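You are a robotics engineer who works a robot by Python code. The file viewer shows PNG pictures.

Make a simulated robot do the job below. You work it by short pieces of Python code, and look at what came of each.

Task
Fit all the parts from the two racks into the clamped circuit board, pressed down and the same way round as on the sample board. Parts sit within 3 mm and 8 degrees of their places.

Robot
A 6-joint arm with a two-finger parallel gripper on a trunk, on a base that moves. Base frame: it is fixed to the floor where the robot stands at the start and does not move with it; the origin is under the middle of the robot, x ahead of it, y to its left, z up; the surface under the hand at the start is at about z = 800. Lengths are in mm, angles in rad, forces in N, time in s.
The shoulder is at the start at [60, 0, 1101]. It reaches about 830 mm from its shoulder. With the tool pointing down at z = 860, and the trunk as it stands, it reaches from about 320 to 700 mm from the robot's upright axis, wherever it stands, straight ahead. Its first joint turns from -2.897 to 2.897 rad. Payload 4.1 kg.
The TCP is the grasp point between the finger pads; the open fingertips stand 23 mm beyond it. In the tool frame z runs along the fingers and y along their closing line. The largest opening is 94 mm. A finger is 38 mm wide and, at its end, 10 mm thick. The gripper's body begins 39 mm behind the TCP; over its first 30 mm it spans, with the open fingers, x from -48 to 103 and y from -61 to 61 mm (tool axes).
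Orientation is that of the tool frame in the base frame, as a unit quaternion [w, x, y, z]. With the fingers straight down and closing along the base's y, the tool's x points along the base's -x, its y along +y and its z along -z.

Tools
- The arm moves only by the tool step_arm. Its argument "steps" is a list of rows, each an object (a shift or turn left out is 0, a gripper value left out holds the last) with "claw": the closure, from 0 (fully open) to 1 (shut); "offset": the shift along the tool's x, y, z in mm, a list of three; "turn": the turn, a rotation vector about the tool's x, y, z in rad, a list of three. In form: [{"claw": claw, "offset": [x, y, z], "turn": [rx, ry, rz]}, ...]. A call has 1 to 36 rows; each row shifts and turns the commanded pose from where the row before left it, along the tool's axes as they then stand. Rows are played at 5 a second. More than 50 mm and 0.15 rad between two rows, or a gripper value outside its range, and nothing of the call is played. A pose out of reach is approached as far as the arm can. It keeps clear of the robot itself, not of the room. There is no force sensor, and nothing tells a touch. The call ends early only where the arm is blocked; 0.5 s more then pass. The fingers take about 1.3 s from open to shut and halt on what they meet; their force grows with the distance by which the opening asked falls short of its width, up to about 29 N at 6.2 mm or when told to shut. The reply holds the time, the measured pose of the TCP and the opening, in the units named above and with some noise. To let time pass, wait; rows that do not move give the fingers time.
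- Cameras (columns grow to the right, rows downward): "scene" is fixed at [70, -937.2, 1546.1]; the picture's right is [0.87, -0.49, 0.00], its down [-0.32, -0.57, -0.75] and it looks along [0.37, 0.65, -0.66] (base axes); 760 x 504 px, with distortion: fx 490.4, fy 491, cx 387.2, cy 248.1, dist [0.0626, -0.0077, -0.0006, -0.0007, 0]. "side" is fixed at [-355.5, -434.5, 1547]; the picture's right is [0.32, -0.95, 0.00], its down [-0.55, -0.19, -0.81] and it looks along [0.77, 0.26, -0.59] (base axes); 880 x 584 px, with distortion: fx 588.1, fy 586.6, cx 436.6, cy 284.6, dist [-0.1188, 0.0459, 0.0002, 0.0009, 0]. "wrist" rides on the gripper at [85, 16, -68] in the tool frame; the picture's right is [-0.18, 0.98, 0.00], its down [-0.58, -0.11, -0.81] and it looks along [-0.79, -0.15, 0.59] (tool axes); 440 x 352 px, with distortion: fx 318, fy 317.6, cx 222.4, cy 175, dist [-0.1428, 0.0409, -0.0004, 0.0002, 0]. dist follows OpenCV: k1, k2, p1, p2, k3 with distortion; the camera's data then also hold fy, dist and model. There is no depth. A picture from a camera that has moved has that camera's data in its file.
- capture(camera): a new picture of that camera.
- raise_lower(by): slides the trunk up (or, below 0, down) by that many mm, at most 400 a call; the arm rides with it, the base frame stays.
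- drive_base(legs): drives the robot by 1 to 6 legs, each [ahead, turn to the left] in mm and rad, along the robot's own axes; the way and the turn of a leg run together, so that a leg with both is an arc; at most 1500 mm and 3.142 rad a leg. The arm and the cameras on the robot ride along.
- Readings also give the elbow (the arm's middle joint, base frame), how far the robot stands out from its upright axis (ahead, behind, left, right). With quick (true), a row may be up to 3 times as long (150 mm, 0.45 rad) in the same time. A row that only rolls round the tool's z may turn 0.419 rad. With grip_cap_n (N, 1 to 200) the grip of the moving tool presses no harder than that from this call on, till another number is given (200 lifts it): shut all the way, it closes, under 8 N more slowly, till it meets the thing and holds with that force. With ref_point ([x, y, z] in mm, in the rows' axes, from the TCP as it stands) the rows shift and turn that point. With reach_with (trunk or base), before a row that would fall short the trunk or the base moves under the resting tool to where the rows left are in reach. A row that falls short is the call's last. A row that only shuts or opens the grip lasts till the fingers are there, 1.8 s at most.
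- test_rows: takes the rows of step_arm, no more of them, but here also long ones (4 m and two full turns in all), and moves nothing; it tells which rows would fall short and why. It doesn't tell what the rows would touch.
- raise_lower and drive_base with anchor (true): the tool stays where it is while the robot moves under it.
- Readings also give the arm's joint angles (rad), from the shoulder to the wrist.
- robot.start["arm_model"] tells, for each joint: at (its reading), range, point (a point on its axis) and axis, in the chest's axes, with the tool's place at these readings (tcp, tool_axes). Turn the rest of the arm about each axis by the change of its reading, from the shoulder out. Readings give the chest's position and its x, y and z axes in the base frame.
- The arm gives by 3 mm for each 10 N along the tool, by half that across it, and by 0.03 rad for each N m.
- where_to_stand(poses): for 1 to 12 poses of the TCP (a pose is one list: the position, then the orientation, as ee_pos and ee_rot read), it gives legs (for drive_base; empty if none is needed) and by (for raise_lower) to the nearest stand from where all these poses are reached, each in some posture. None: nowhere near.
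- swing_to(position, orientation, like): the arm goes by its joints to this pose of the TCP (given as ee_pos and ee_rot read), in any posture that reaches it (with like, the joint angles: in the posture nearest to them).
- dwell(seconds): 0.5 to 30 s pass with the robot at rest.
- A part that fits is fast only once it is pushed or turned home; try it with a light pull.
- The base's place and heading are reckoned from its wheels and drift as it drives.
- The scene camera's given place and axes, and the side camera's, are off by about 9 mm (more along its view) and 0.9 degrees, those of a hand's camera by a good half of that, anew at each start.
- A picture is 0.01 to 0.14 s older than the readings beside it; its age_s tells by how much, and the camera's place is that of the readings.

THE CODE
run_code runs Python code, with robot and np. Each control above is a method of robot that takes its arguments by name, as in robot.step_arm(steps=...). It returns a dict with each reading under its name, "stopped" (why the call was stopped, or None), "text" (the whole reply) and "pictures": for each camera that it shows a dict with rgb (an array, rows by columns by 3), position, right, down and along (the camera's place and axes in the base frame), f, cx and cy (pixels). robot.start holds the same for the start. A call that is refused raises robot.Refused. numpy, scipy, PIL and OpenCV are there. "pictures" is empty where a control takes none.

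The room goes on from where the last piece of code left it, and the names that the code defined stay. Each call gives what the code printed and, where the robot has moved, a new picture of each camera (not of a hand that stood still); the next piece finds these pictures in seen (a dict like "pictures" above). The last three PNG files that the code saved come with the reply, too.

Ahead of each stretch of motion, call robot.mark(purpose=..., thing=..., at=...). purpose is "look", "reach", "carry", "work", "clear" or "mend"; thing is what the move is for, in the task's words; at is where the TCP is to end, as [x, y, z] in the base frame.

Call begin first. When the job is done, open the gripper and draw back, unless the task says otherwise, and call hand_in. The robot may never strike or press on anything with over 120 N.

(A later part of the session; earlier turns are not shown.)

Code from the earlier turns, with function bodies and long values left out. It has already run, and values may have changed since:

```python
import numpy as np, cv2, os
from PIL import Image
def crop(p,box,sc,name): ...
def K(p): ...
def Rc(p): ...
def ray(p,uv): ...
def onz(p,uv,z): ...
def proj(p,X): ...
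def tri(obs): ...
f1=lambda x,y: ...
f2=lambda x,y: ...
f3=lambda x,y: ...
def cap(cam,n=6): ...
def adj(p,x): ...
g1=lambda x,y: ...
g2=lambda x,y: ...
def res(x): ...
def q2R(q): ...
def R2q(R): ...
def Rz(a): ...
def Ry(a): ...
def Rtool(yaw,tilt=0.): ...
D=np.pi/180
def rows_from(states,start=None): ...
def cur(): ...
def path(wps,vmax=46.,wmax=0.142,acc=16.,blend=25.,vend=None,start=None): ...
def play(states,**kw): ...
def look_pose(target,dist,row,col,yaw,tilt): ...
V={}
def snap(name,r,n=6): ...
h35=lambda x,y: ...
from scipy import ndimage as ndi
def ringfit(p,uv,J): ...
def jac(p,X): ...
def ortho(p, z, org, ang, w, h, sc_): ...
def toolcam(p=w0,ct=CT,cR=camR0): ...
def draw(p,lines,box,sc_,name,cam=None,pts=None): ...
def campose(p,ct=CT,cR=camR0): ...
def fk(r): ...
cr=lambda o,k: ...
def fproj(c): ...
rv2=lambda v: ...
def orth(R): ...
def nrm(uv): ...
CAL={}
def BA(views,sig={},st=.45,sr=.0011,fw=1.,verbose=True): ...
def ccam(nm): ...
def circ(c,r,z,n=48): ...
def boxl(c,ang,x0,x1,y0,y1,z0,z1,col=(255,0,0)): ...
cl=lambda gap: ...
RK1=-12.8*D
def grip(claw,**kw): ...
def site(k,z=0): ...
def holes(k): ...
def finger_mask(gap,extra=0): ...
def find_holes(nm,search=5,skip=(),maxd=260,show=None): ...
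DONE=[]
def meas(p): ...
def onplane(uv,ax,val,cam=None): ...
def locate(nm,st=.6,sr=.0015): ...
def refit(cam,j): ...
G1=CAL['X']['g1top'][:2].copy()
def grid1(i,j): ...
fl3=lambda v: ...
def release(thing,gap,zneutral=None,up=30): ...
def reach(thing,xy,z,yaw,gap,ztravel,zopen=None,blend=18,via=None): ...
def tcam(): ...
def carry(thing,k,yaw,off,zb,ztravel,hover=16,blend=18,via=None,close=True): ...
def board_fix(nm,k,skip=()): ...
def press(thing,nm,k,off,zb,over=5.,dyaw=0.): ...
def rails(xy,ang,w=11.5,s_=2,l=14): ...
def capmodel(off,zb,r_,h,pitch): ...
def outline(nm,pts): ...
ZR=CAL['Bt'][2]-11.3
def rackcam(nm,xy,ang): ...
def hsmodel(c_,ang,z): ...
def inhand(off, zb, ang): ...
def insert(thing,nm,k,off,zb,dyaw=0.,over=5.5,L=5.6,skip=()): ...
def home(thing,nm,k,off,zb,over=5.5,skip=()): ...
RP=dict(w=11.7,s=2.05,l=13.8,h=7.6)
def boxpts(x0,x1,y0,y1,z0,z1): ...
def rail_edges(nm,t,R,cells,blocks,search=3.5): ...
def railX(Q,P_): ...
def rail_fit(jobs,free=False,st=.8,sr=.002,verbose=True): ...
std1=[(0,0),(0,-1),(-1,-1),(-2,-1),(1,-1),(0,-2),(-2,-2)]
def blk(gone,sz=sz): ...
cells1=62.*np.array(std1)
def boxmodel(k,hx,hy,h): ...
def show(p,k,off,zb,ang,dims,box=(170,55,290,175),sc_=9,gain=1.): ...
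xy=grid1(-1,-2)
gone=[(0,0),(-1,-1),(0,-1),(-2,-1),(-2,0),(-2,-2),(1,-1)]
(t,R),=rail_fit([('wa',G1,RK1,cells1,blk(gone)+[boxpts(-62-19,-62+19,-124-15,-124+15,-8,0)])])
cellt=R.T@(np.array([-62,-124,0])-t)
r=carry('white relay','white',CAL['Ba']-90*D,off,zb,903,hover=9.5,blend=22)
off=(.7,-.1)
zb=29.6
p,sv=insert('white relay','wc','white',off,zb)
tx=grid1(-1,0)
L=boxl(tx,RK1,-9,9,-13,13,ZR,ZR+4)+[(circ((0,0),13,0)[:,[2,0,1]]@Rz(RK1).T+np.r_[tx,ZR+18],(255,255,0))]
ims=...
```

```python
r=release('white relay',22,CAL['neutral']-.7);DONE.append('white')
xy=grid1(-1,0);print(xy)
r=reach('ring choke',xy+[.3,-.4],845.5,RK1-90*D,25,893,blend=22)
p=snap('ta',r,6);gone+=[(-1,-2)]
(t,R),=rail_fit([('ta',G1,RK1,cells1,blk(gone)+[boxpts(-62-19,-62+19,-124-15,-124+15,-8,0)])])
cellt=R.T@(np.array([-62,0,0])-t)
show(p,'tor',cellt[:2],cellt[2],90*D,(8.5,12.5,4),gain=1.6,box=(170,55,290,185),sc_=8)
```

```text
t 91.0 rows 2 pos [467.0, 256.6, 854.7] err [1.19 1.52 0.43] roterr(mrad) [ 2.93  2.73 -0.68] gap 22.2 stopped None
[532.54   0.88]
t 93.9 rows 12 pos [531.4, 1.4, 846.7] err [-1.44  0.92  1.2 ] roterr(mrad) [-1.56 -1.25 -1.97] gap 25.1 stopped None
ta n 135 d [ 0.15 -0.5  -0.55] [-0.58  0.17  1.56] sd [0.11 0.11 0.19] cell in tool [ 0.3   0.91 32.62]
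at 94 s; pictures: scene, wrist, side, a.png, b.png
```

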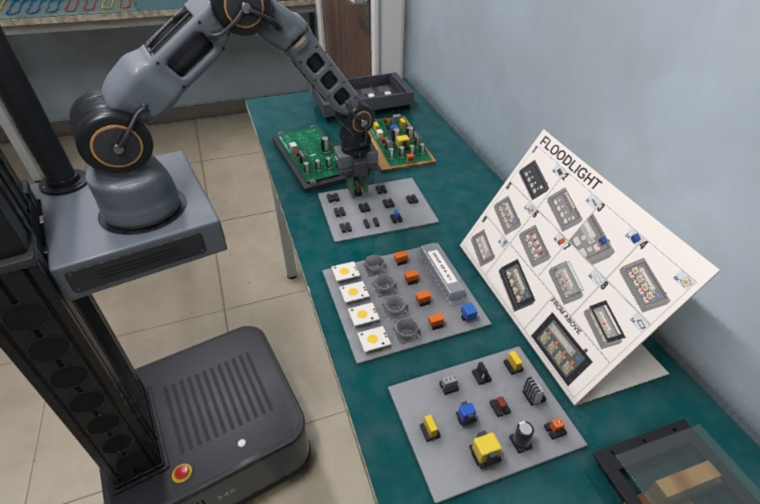

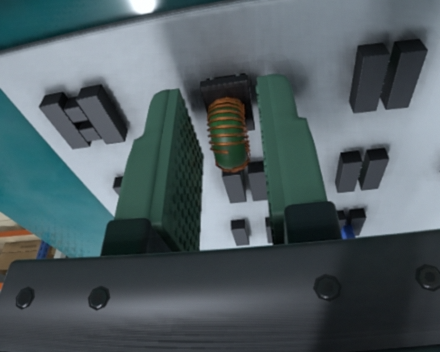

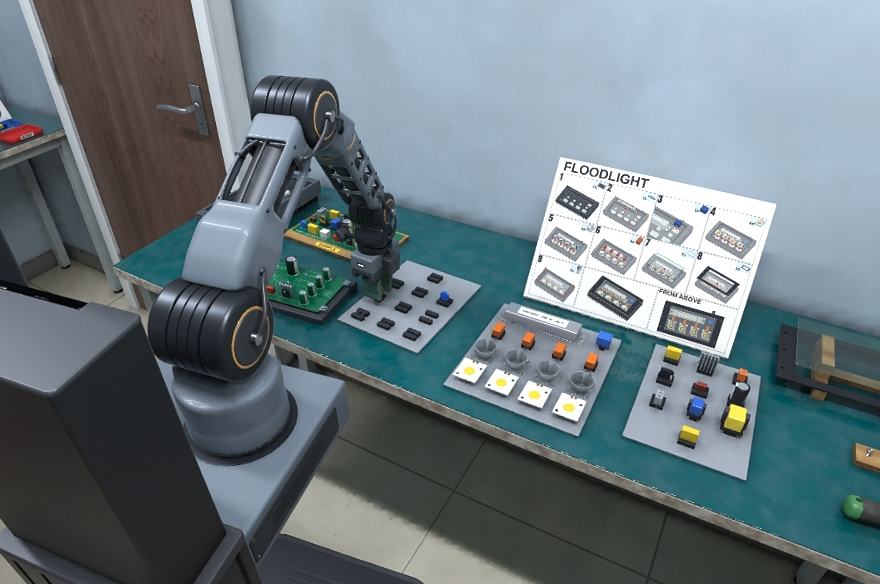

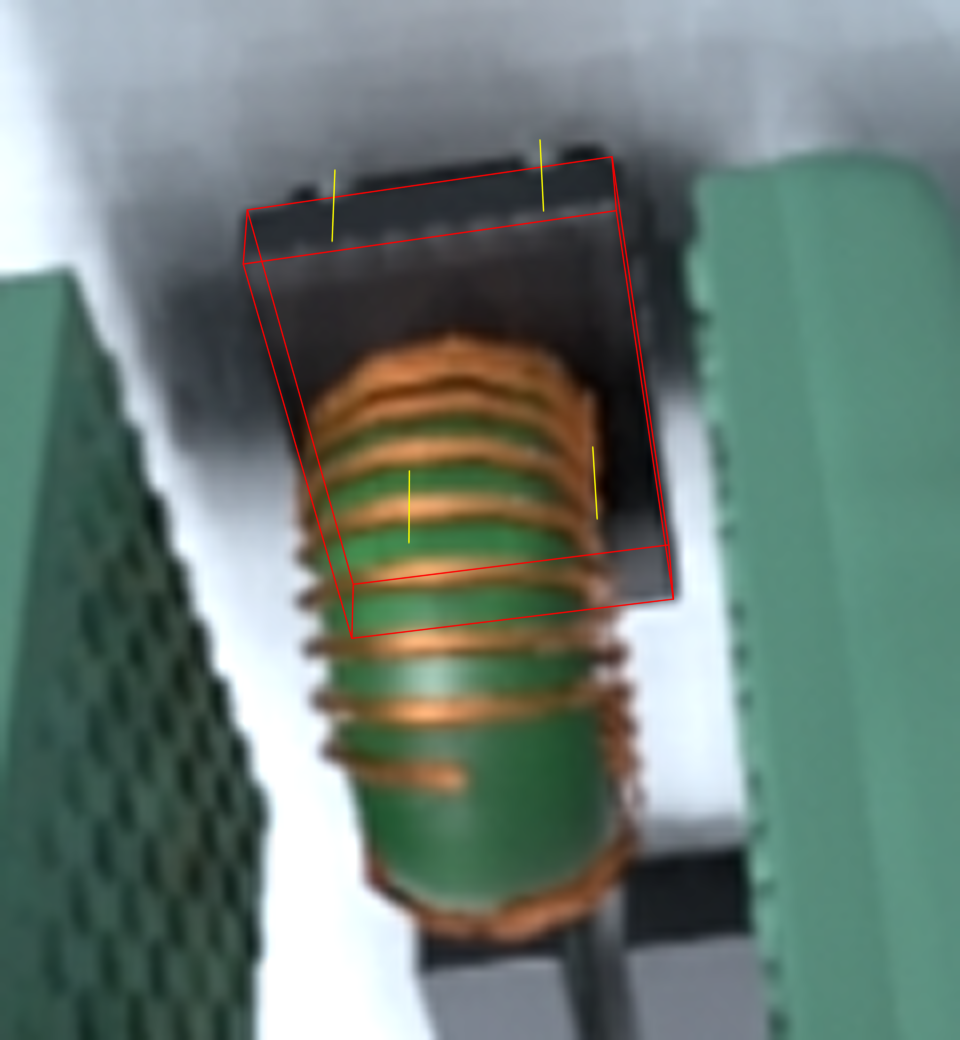

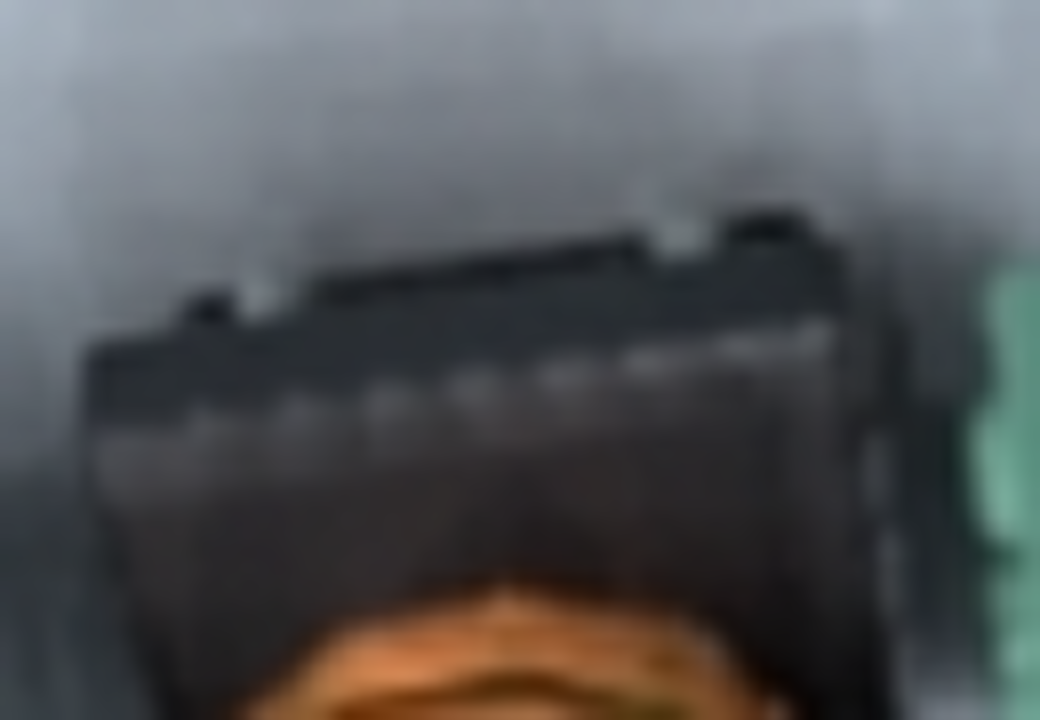

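```python
off=(.4,-.1);zb=32.4
def carry(thing,k,yaw,off,zb,ztravel,hover=9.5,blend=22,via=None,close=True,bias=(0,0)):
    if close: grip(1.)
    S_=site(k);R=Rtool(yaw);tp=S_-R@np.array([off[0],off[1],zb])
    robot.mark(purpose='carry',thing=thing,at=fl3(tp));tp[:2]+=bias
    c=cur();a=c.copy();a[2]=ztravel
    st=path([a]+(via or [])+[np.r_[tp[:2],ztravel,yaw,0,1],np.r_[tp[:2],tp[2]+hover,yaw,0,1]],blend=blend,vend=7)
    return play(st)
r=carry('ring choke','tor',CAL['Ba']-90*D,off,zb,910,bias=(.6,-.6))
p=snap('tc',r,6);sv=board_fix('tc','tor')
show(p,'tor',off,zb,90*D,(8.5,12.5,4),gain=1.6,box=(170,55,290,185),sc_=8)
```

```text
t 94.6 rows 1 pos [531.4, 1.5, 846.6] err [-1.44  1.02  1.1 ] roterr(mrad) [-1.56 -1.25 -1.97] gap 12.2 stopped None
t 97.7 rows 13 pos [511.2, 293.4, 866.3] err [1.2  1.98 0.06] roterr(mrad) [ 2.73 -2.93 -6.33] gap 12.2 stopped None
tc holes 12 of 12 shift px [ 0.07 -2.06] ['bridge0', 'bridge1', 'disc0', 'disc1', 'fuse0', 'tor1', 'tor3', 'yF0', 'yF1', 'yN0', 'yN1', 'yelT1']
tc located [510.42 292.06 866.99] d [-0.39 -0.81  0.22] [ 0.17 -3.1   1.72] rms px 0.11 sd [0.05 0.04 0.05] vs cmd [0.42 0.64 0.75]
site in tool [ 0.19 -1.34 42.64] board y axis angle in tool -0.21 deg tilt mrad [2.68 5.45]
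at 98 s; pictures: scene, wrist, side, a.png, b.png
```

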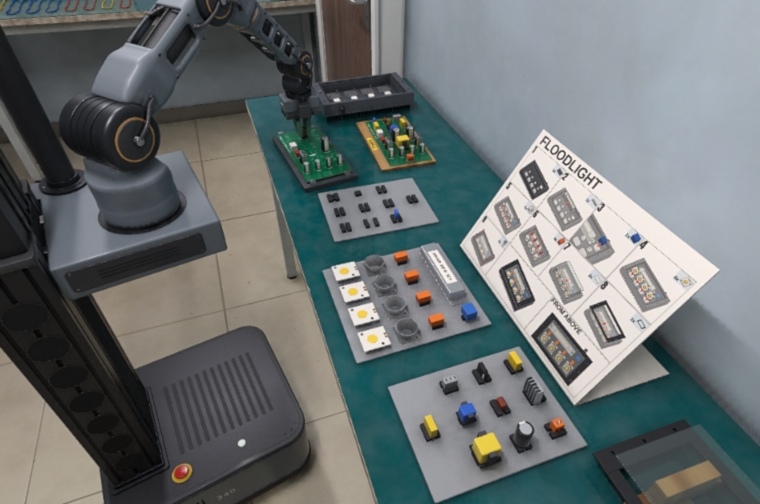

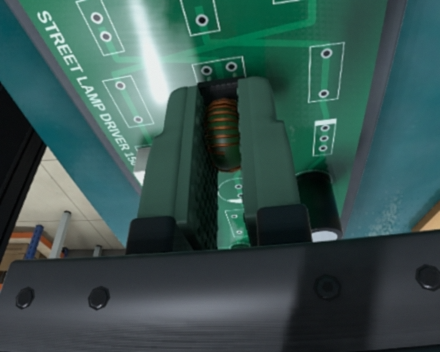

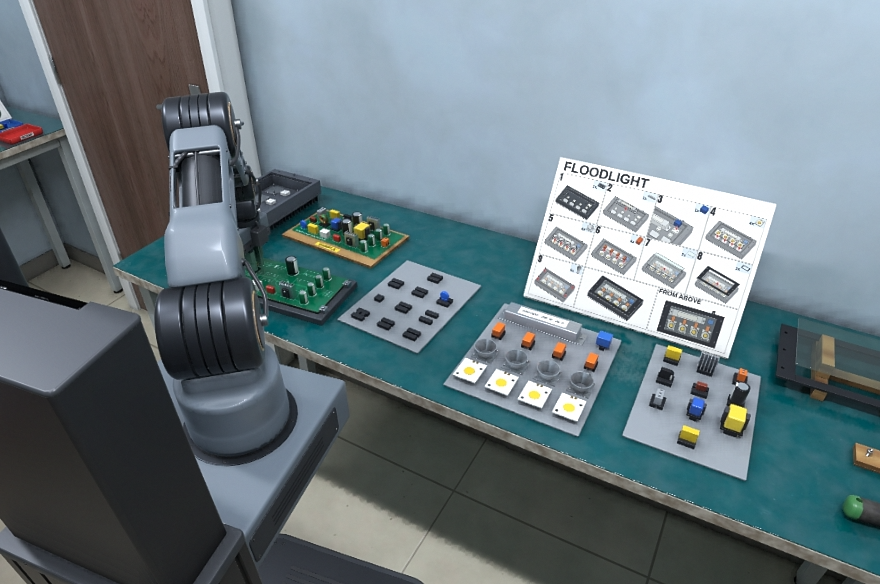

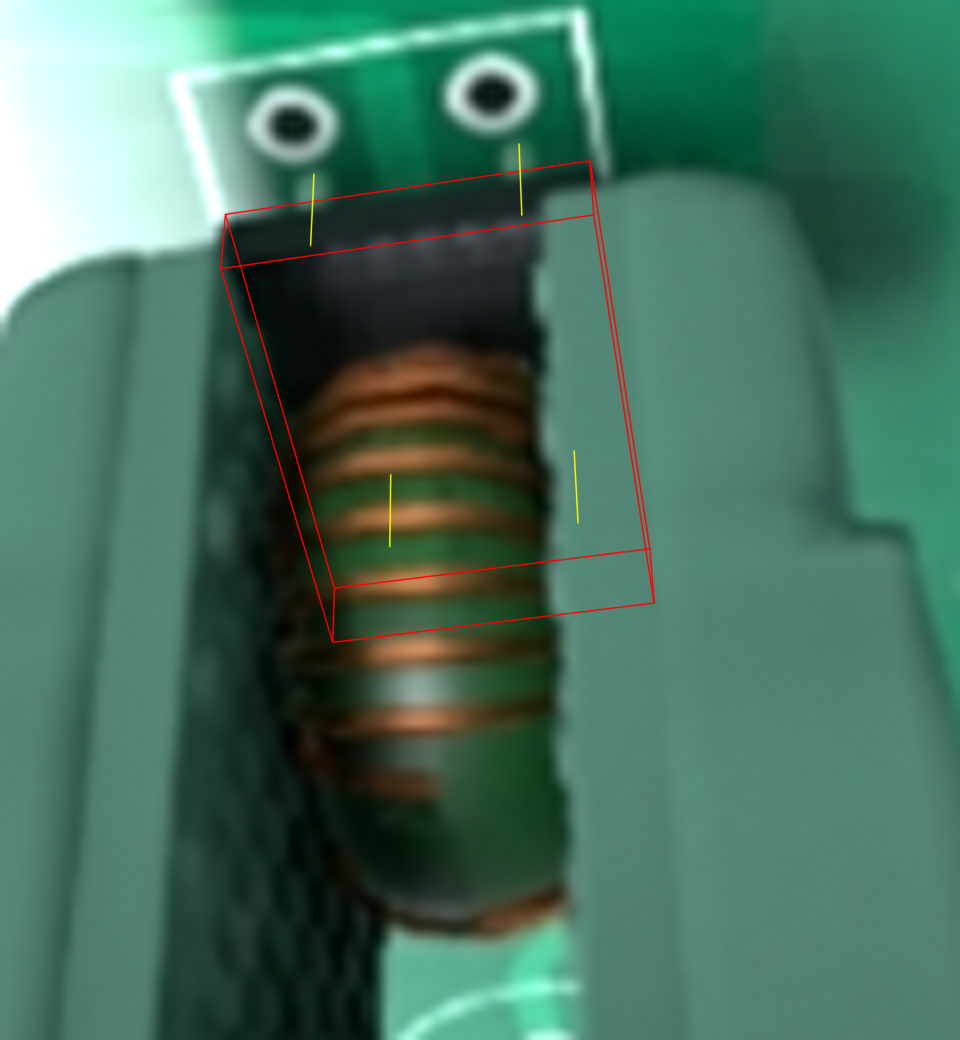

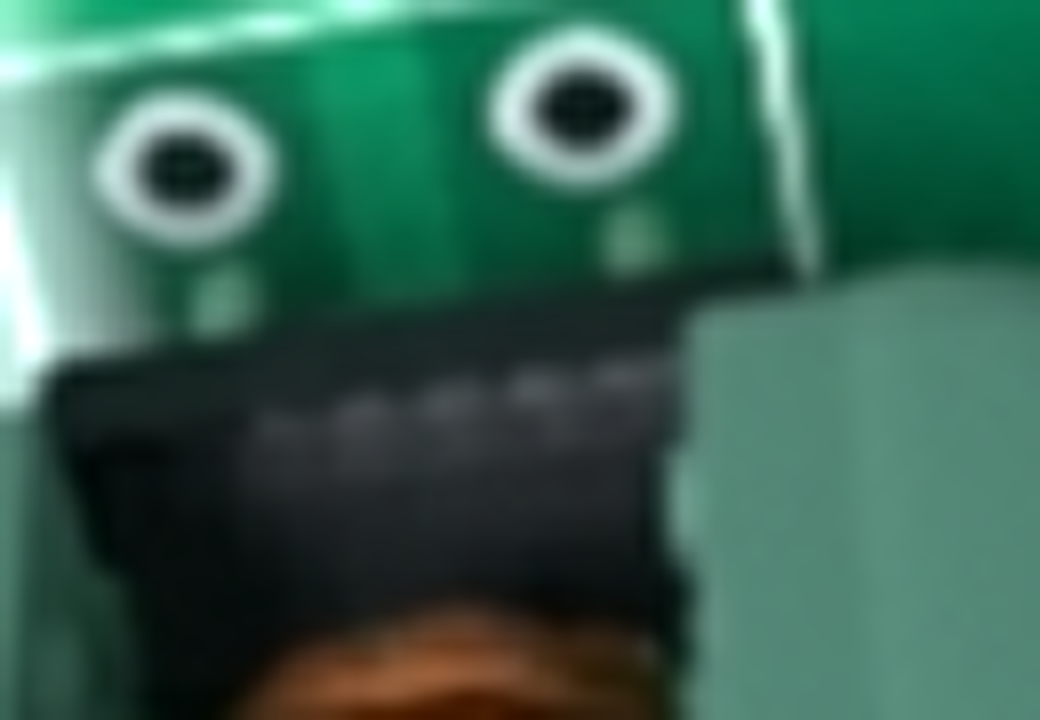

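```python
off=(.4,-.15)
p,sv=insert('ring choke','tc','tor',off,zb)
show(p,'tor',off,zb,90*D,(8.5,12.5,4),gain=1.6,box=(170,55,290,185),sc_=6)
dx=grid1(0,-2)
L=boxl(dx,RK1,-3.5,3.5,-9,9,ZR,ZR+21)
Image.fromarray(np.hstack([draw(ccam('wa'),L,(345,35,440,145),6,None),draw(ccam('g3a'),L,(320,130,415,240),6,None)])).save('c.png')
```

```text
correction [ -1.15  -0.1  -10.25]
t 98.6 rows 3 pos [508.4, 293.0, 861.1] err [-0.46  1.68  2.7 ] roterr(mrad) [ 5.45 -5.85 -2.04] gap 12.2 stopped None
tc1 holes 9 of 9 shift px [-0.05 -1.05] ['bridge0', 'bridge1', 'disc0', 'disc1', 'fuse0', 'yF0', 'yF1', 'yN0', 'yN1']
tc1 located [509.15 292.16 861.56] d [-0.24 -0.73 -0.36] [-1.7  -0.72 -0.01] rms px 0.03 sd [0.04 0.04 0.04] vs cmd [0.29 0.84 3.17]
site in tool [ 0.16 -0.08 37.22] board y axis angle in tool -0.12 deg tilt mrad [3.66 6.61]
height over seat 4.82 offset [-0.24  0.07]
NOT ENTERED
at 99 s; pictures: scene, wrist, side, a.png, b.png, c.png
```

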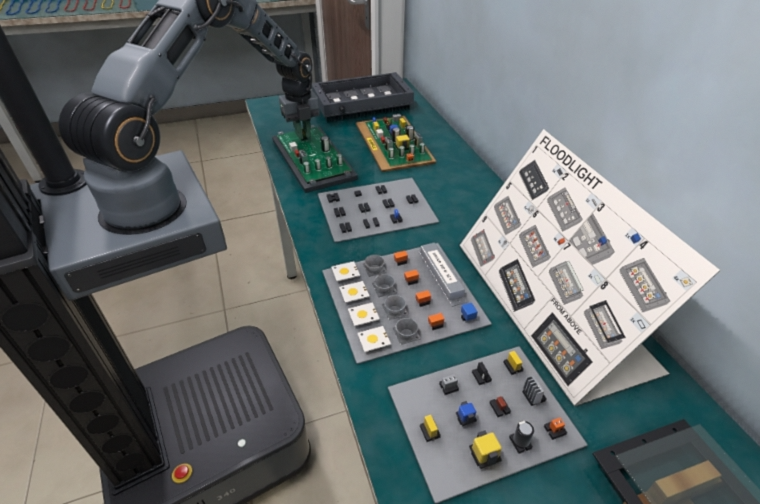

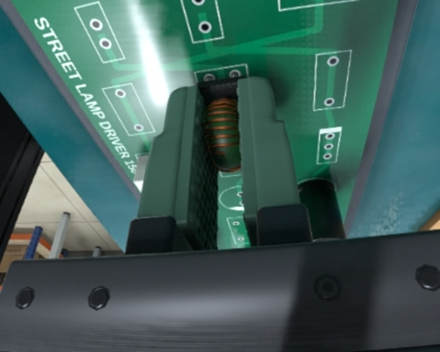

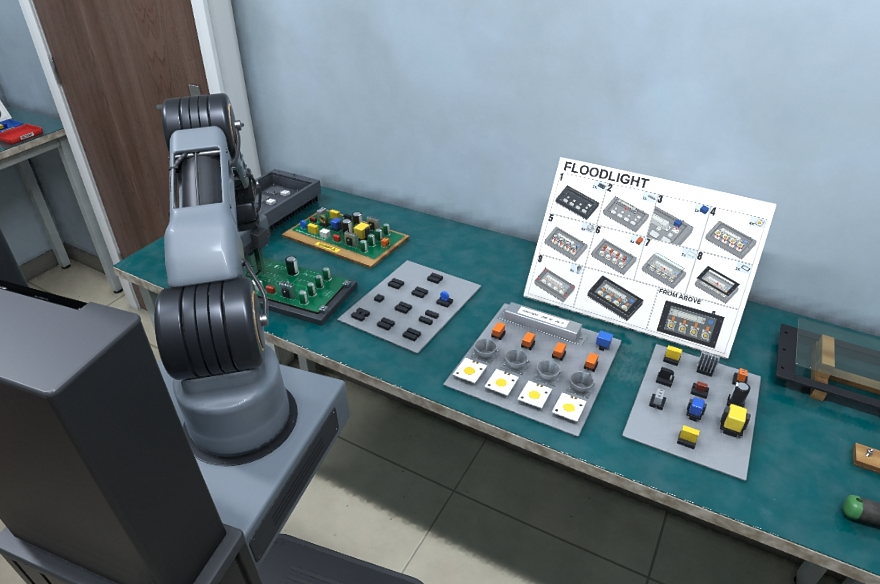

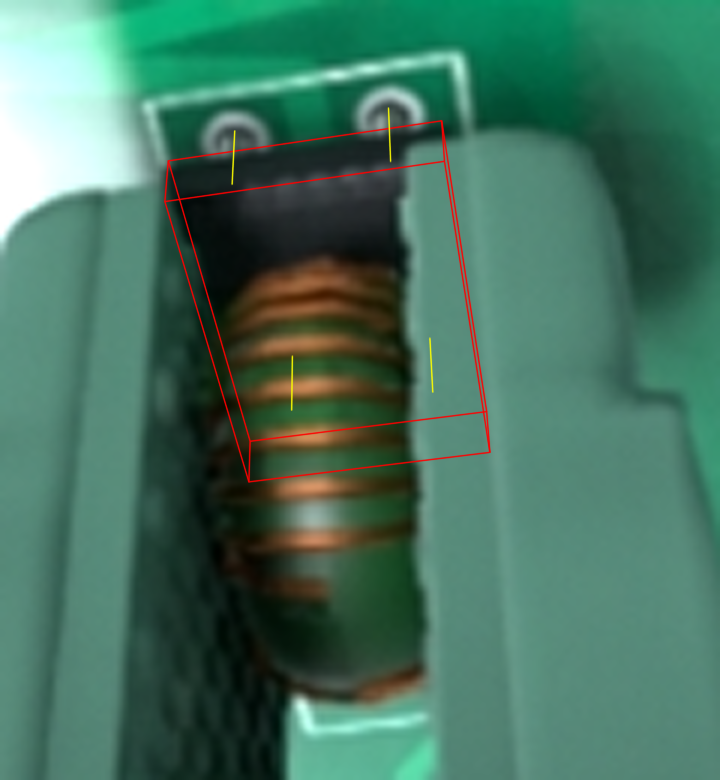

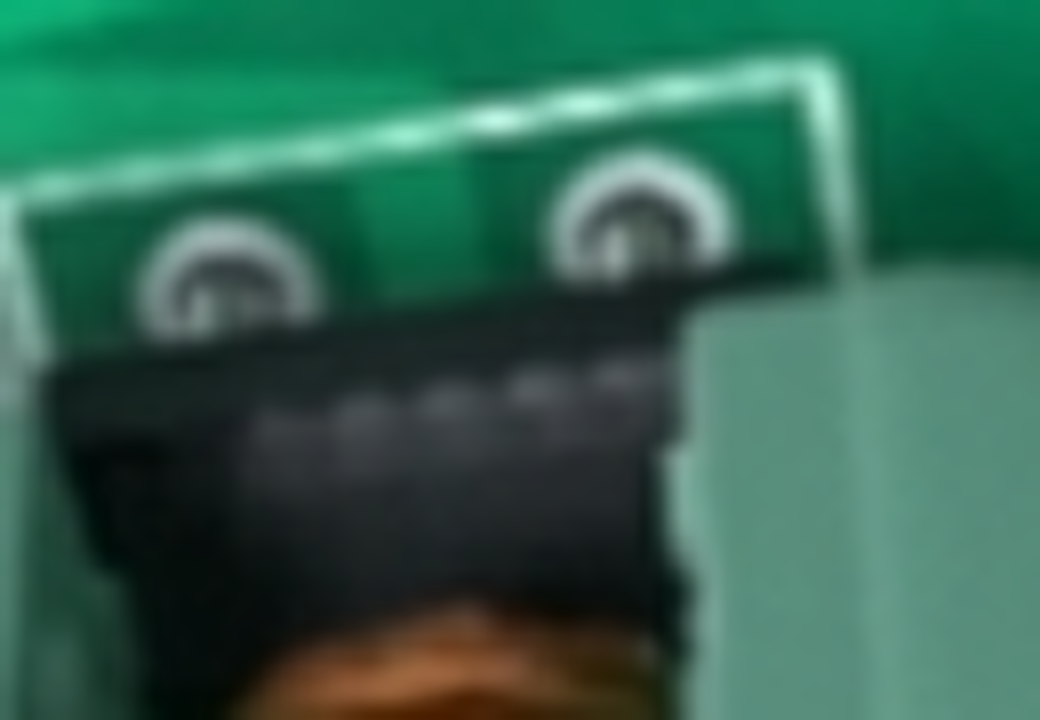

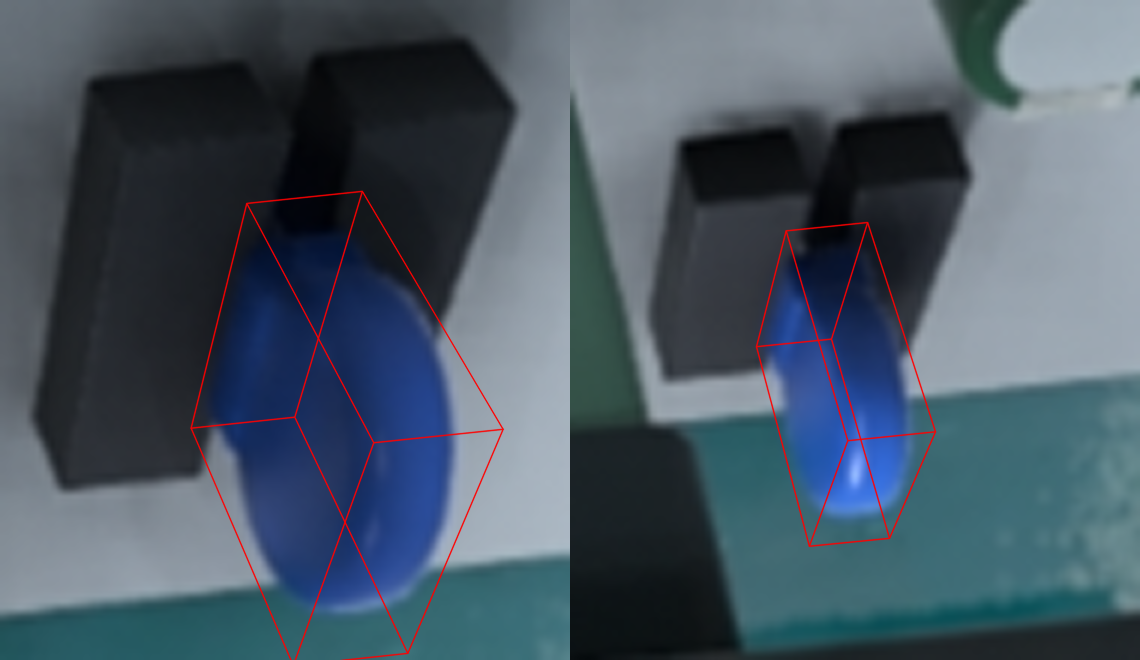

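```python
p,sv=home('ring choke','tc','tor',off,zb,over=6.5)
show(p,'tor',off,zb,90*D,(8.5,12.5,4),gain=1.6,box=(170,55,290,185),sc_=6)
```

```text
t 99.5 rows 3 pos [509.5, 293.1, 856.0] err [0.64 1.78 6.5 ] roterr(mrad) [ 5.45 -5.85 -2.04] gap 12.2 stopped None
tc2 holes 10 of 10 shift px [ 0.04 -1.45] ['blueT0', 'bridge0', 'bridge1', 'disc0', 'disc1', 'fuse0', 'yF0', 'yF1', 'yN0', 'yN1']
tc2 located [509.19 292.19 856.68] d [-0.34 -0.89 -0.24] [-1.59 -1.19  0.09] rms px 0.04 sd [0.04 0.03 0.04] vs cmd [0.33 0.87 7.18]
site in tool [ 0.15 -0.09 32.34] board y axis angle in tool -0.12 deg tilt mrad [3.36 6.71]
height over seat -0.06 offset [-0.25  0.06]
at 100 s; pictures: scene, wrist, side, a.png, b.png
```

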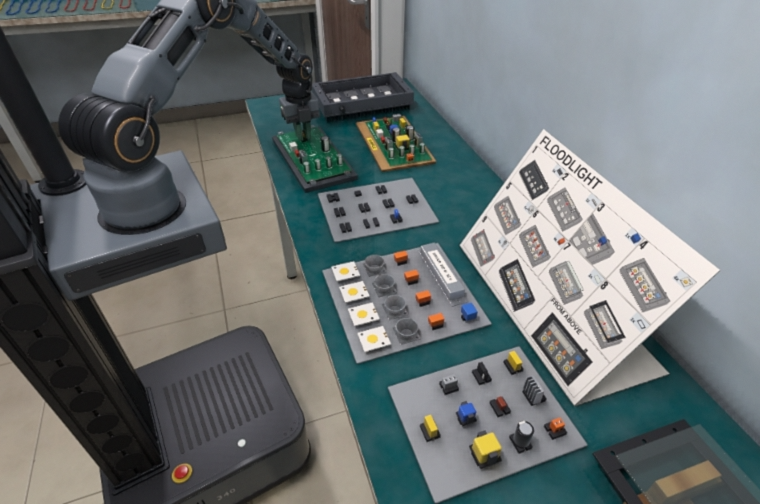

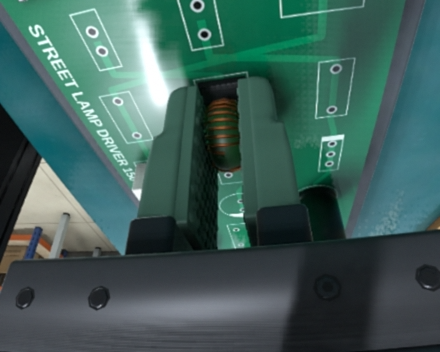

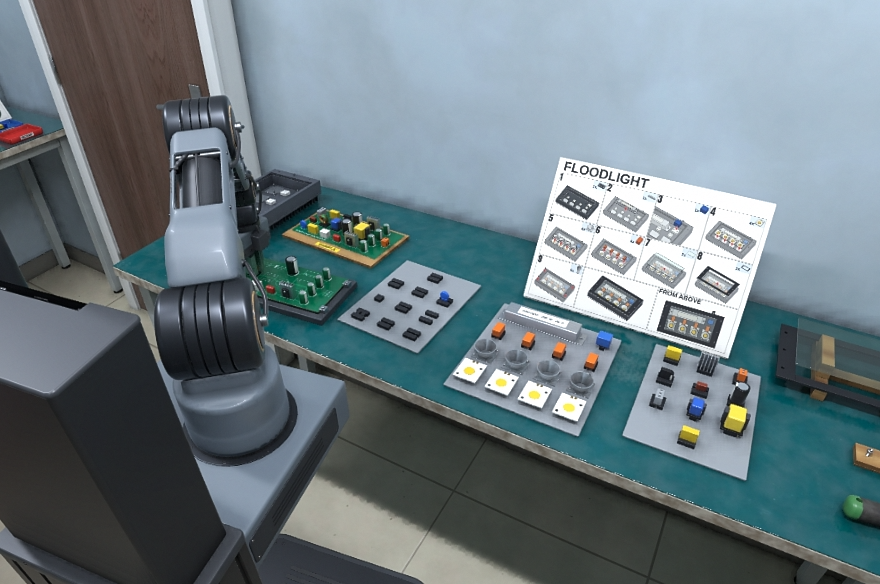

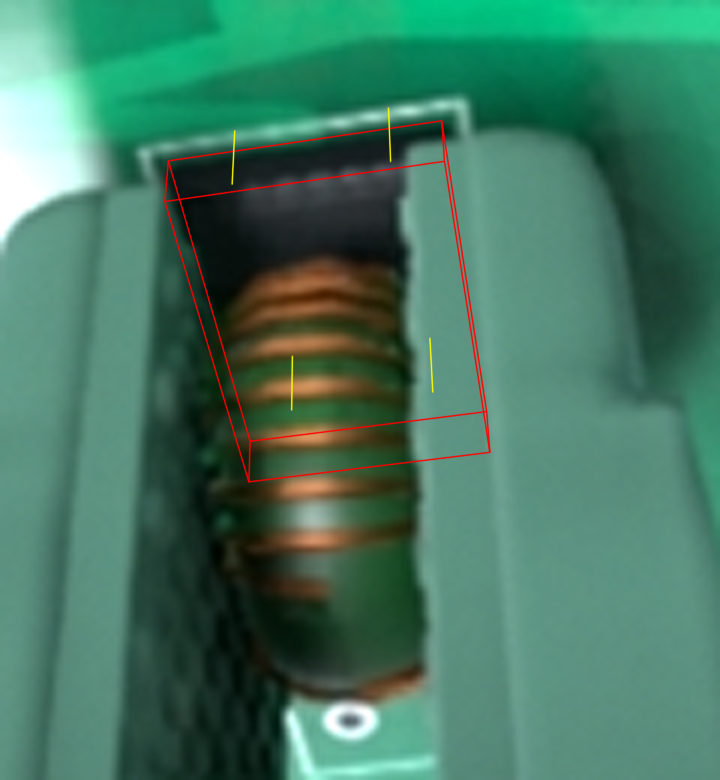

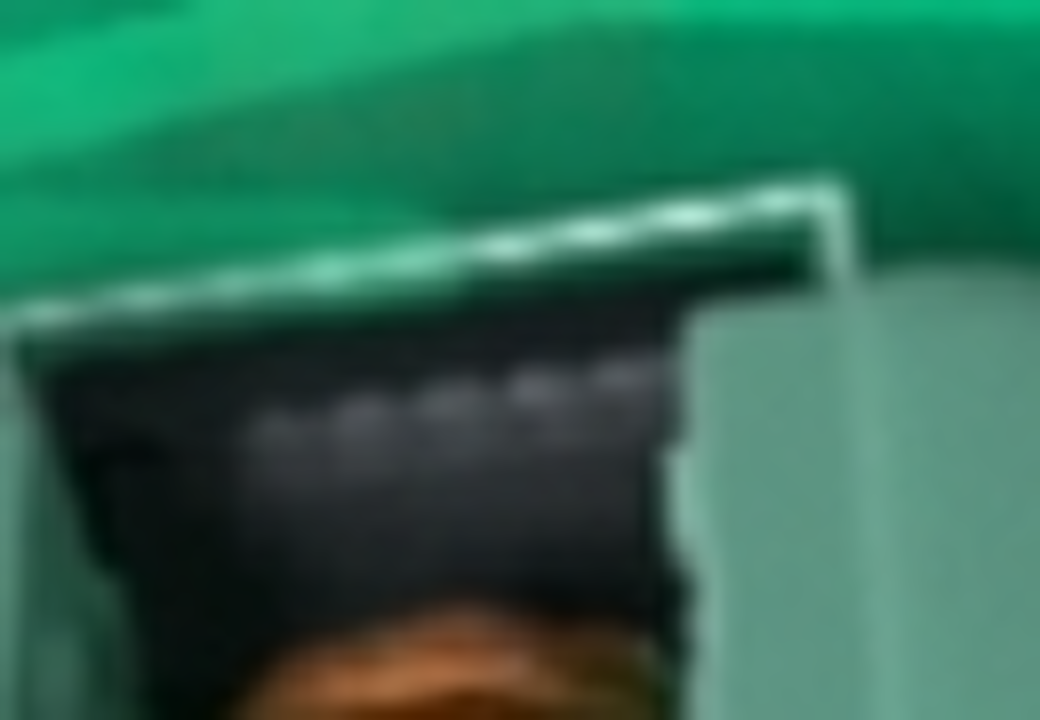

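```python
r=release('ring choke',20,CAL['neutral']);DONE.append('tor')
xy=grid1(0,-2)+(Rz(RK1)@[0,-2,0])[:2];print(xy)
r=reach('blue disc varistor',xy+[.8,-.4],842.3,RK1-90*D,19,895,blend=22)
p=snap('da',r,6);gone+=[(-1,0)]
(t,R),=rail_fit([('da',G1,RK1,cells1,blk(gone)+[boxpts(-62-19,-62+19,-124-15,-124+15,-8,0)])])
cellt=R.T@(np.array([0,-124,0])-t)
show(p,'disc',cellt[:2],cellt[2],90*D,(3.5,10,22),gain=1.8,box=(170,55,290,185),sc_=8)
```

```text
t 100.4 rows 2 pos [509.5, 291.7, 857.1] err [0.64 0.38 1.1 ] roterr(mrad) [-2.93 -2.73 -3.51] gap 20.1 stopped None
[ 565.08 -135.72]
t 104.0 rows 16 pos [566.1, -134.3, 843.2] err [0.22 1.82 0.9 ] roterr(mrad) [ 0.32  2.81 -0.41] gap 19.4 stopped None
da n 37 d [ 0.76 -0.27  0.82] [-0.18 10.48  5.24] sd [0.1  0.42 0.63] cell in tool [ 2.01 -0.65 31.3 ]
at 104 s; pictures: scene, wrist, side, a.png, b.png
```

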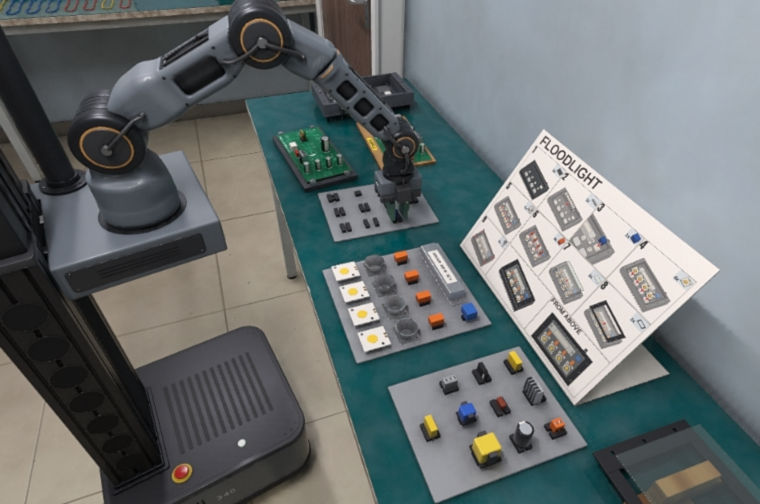

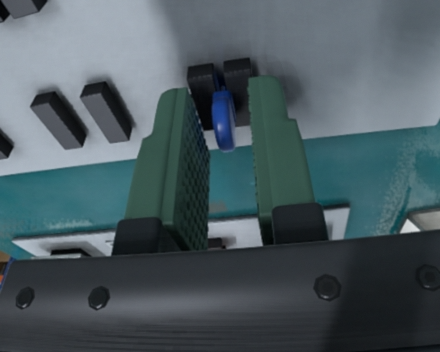

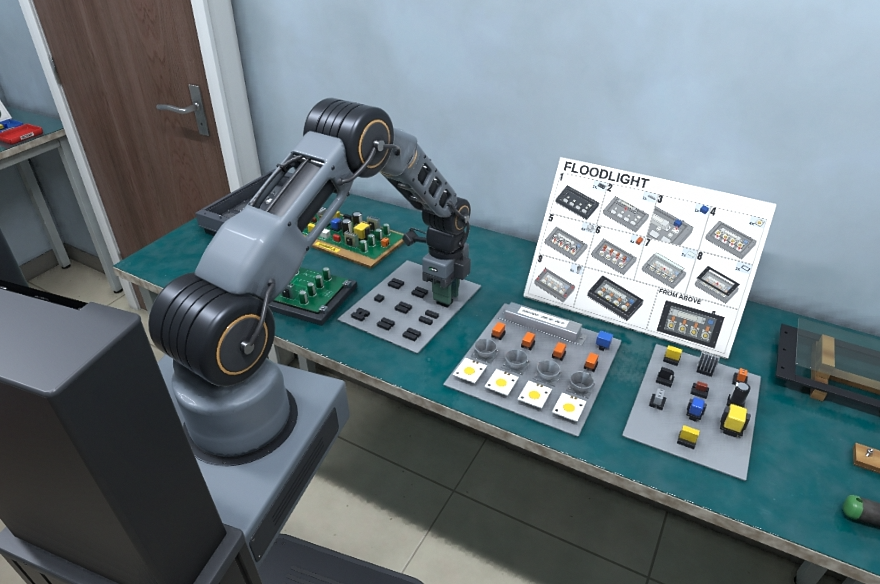

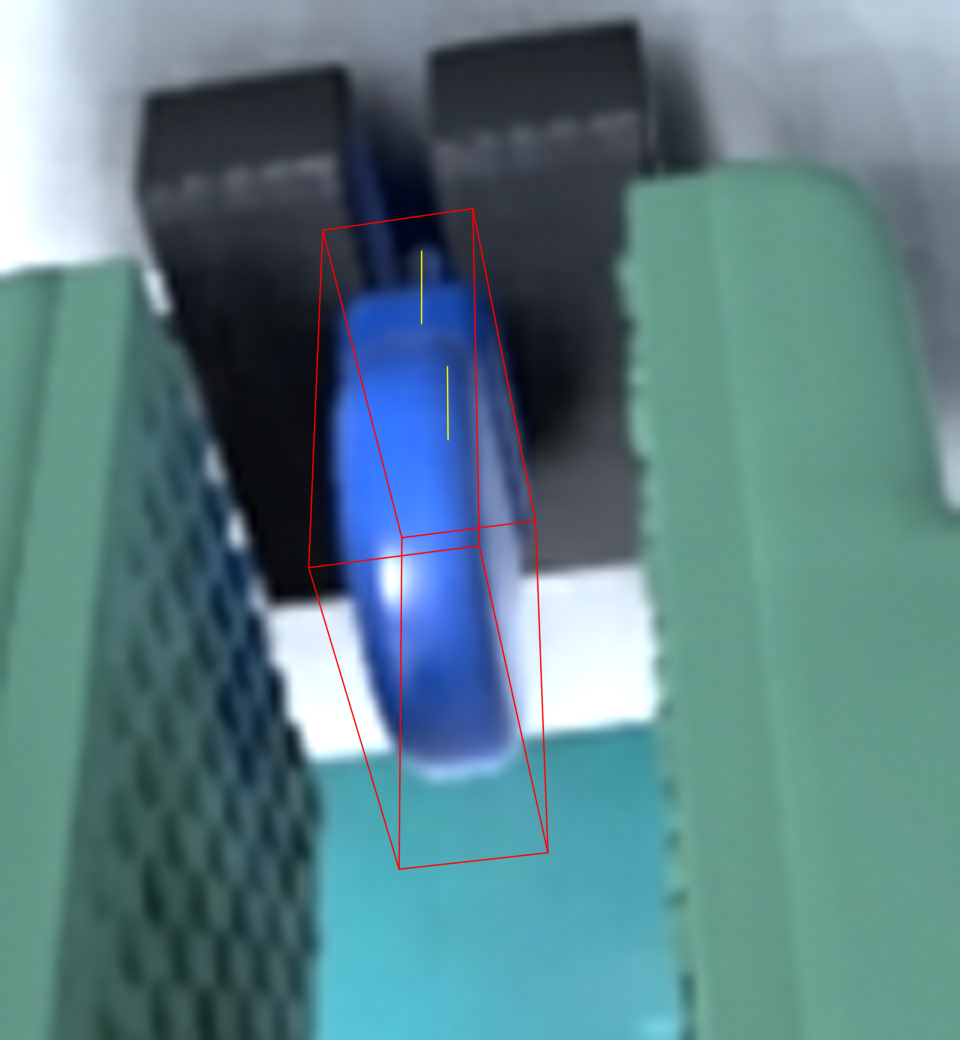

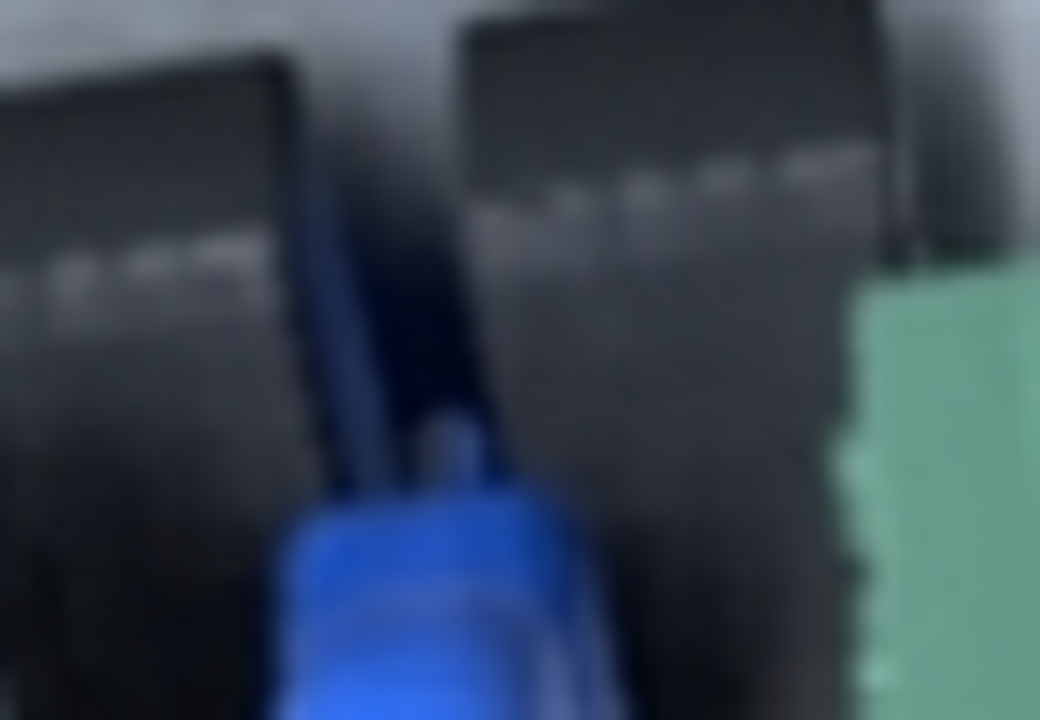

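```python
import inspect
def rail_edges(nm,t,R,cells,blocks,search=3.5):
    p=V[nm];img=cv2.cvtColor(p['f32'].astype(np.float32),cv2.COLOR_RGB2GRAY)
    pr=lambda X:fproj(((X-t)@R-CAL['ct'])@CAL['cR'].T)
    def vis(X):
        c=((X-t)@R-CAL['ct'])@CAL['cR'].T;return (c[:,2]>20).all() and (np.hypot(c[:,0],c[:,1])/c[:,2]<1.25).all()
    occ=cv2.dilate(finger_mask(p['r']['finger_gap']),np.ones((9,9),np.uint8))
    for B in blocks:
        if vis(B):
            m=np.zeros_like(occ);cv2.fillConvexPoly(m,cv2.convexHull(np.round(pr(B)).astype(np.int32)),1);occ|=cv2.dilate(m,np.ones((7,7),np.uint8))
    sg=boxpts(0,1,-1,1,-1,0);bx=[]
    for c in cells:
        for side in(-1,1):
            ds=c[2] if len(c)>2 else 0
            Q=np.c_[np.tile([c[0]+side*ds,c[1]],(8,1)),np.full(8,side),sg]
            X=railX(Q,RP)
            if vis(X) and np.linalg.norm(X.mean(0)-t)<170: bx.append((Q,X,pr(X)))
    out=[]
    for i,(Q,X,U) in enumerate(bx):
        m=occ.copy()
        for j,b in enumerate(bx):
            if j!=i:
                mm=np.zeros_like(m);cv2.fillConvexPoly(mm,cv2.convexHull(np.round(b[2]).astype(np.int32)),1);m|=cv2.dilate(mm,np.ones((5,5),np.uint8))
        h=cv2.convexHull(U.astype(np.float32),returnPoints=False).ravel()
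        for a,b in zip(h,np.roll(h,-1)):
            ln=np.linalg.norm(U[a]-U[b])
            if ln<9: continue
            n=np.array([U[b,1]-U[a,1],U[a,0]-U[b,0]])/ln
            if n@(U[a]-U.mean(0))<0:n=-n
            for f in np.linspace(3/ln,1-3/ln,max(2,int(ln/3))):
                q=Q[a]*(1-f)+Q[b]*f;u=pr(railX(q[None],RP))[0];o=u+n*3.5
                if not(4<u[0]<435 and 4<u[1]<347) or m[int(round(o[1])),int(round(o[0]))] or occ[int(round(u[1])),int(round(u[0]))]:continue
                ss=np.arange(-search-1,search+1.01,.1);pf=cv2.remap(img,(u[0]+ss*n[0]).astype(np.float32)[None],(u[1]+ss*n[1]).astype(np.float32)[None],cv2.INTER_CUBIC)[0]
                gr=ndi.gaussian_filter1d(pf,5,order=1)[10:-10]*10;k=gr.argmax()
                if gr[k]>9 and 0<k<len(gr)-1: out.append((q,u+n*ss[10+k],n,min(1,gr[k]/25)))
    return out
cells1=[(62*i,62*j,0) for i,j in std1]+[(-62,-124,5)]
(t,R),=rail_fit([('da',G1,RK1,cells1,blk(gone))])
cellt=R.T@(np.array([0,-124,0])-t)
L=[]
for c_ in cells1:
    if np.hypot(c_[0],c_[1]+124)<95:L+=rails(grid1(c_[0]/62,c_[1]/62),RK1,w=RP['w']+c_[2],s_=RP['s']+c_[2],l=RP['l'])
draw(ccam('da'),L,(0,0,300,180),5,'a.png')
print(onplane([cr((195,60),16)(452,410)],2,cellt[2]+5.6))
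```

```text
da n 114 d [ 0.13 -0.9  -0.15] [ 0.16 -0.69  1.23] sd [0.08 0.16 0.2 ] cell in tool [ 2.63 -0.38 30.32]
[[ 6.79 -0.24 35.92]]
at 104 s; pictures: a.png
```

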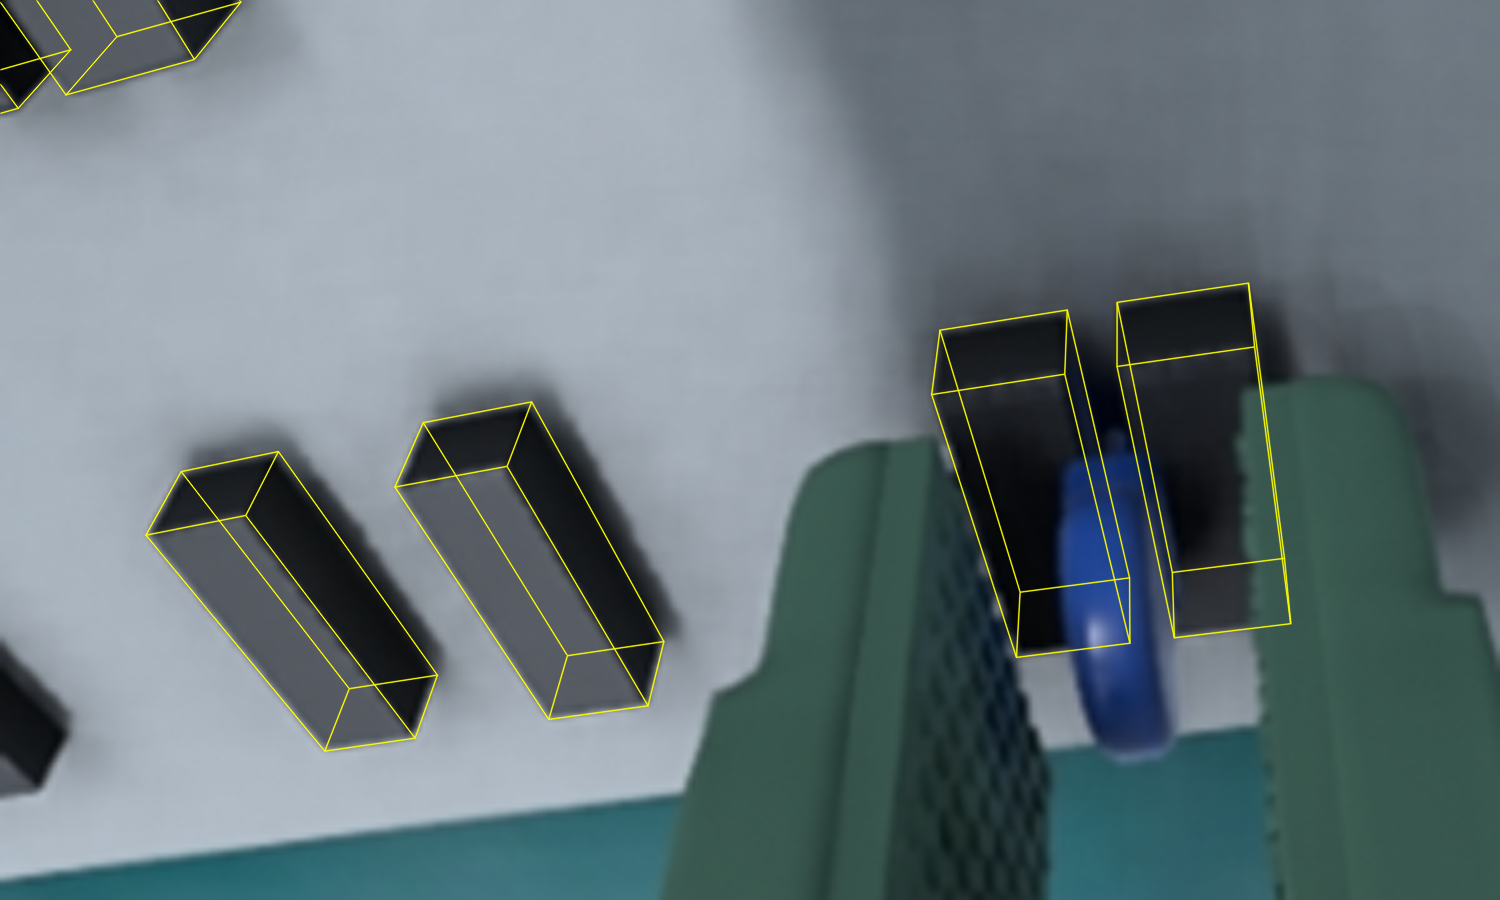

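```python
off=(2.7,-.1);zb=30.1
r=carry('blue disc varistor','disc',CAL['Ba']-90*D,off,zb,905,bias=(0,-.7))
p=snap('dc',r,6);sv=board_fix('dc','disc')
show(p,'disc',off,zb,90*D,(3.5,10,22),gain=1.6,box=(170,55,290,185),sc_=8)
```

```text
t 104.9 rows 1 pos [566.1, -134.3, 843.1] err [0.22 1.82 0.8 ] roterr(mrad) [ 0.32  2.81 -0.41] gap 5.0 stopped None
t 108.7 rows 17 pos [473.9, 329.3, 863.1] err [-0.04  1.7  -0.84] roterr(mrad) [ 2.72 -2.93 -2.04] gap 5.0 stopped None
dc holes 11 of 11 shift px [-0.11 -0.87] ['bkM1', 'blueT0', 'blueT1', 'bridge0', 'bridge1', 'fuse0', 'fuse1', 'gray0', 'gray1', 'yF0', 'yF1']
dc located [474.18 327.92 863.77] d [-0.11 -0.42  0.17] [-0.86 -0.85  1.89] rms px 0.04 sd [0.06 0.06 0.11] vs cmd [ 0.24  0.31 -0.17]
site in tool [ 3.04 -0.53 39.43] board y axis angle in tool -0.03 deg tilt mrad [0.99 4.27]
at 109 s; pictures: scene, wrist, side, a.png, b.png
```

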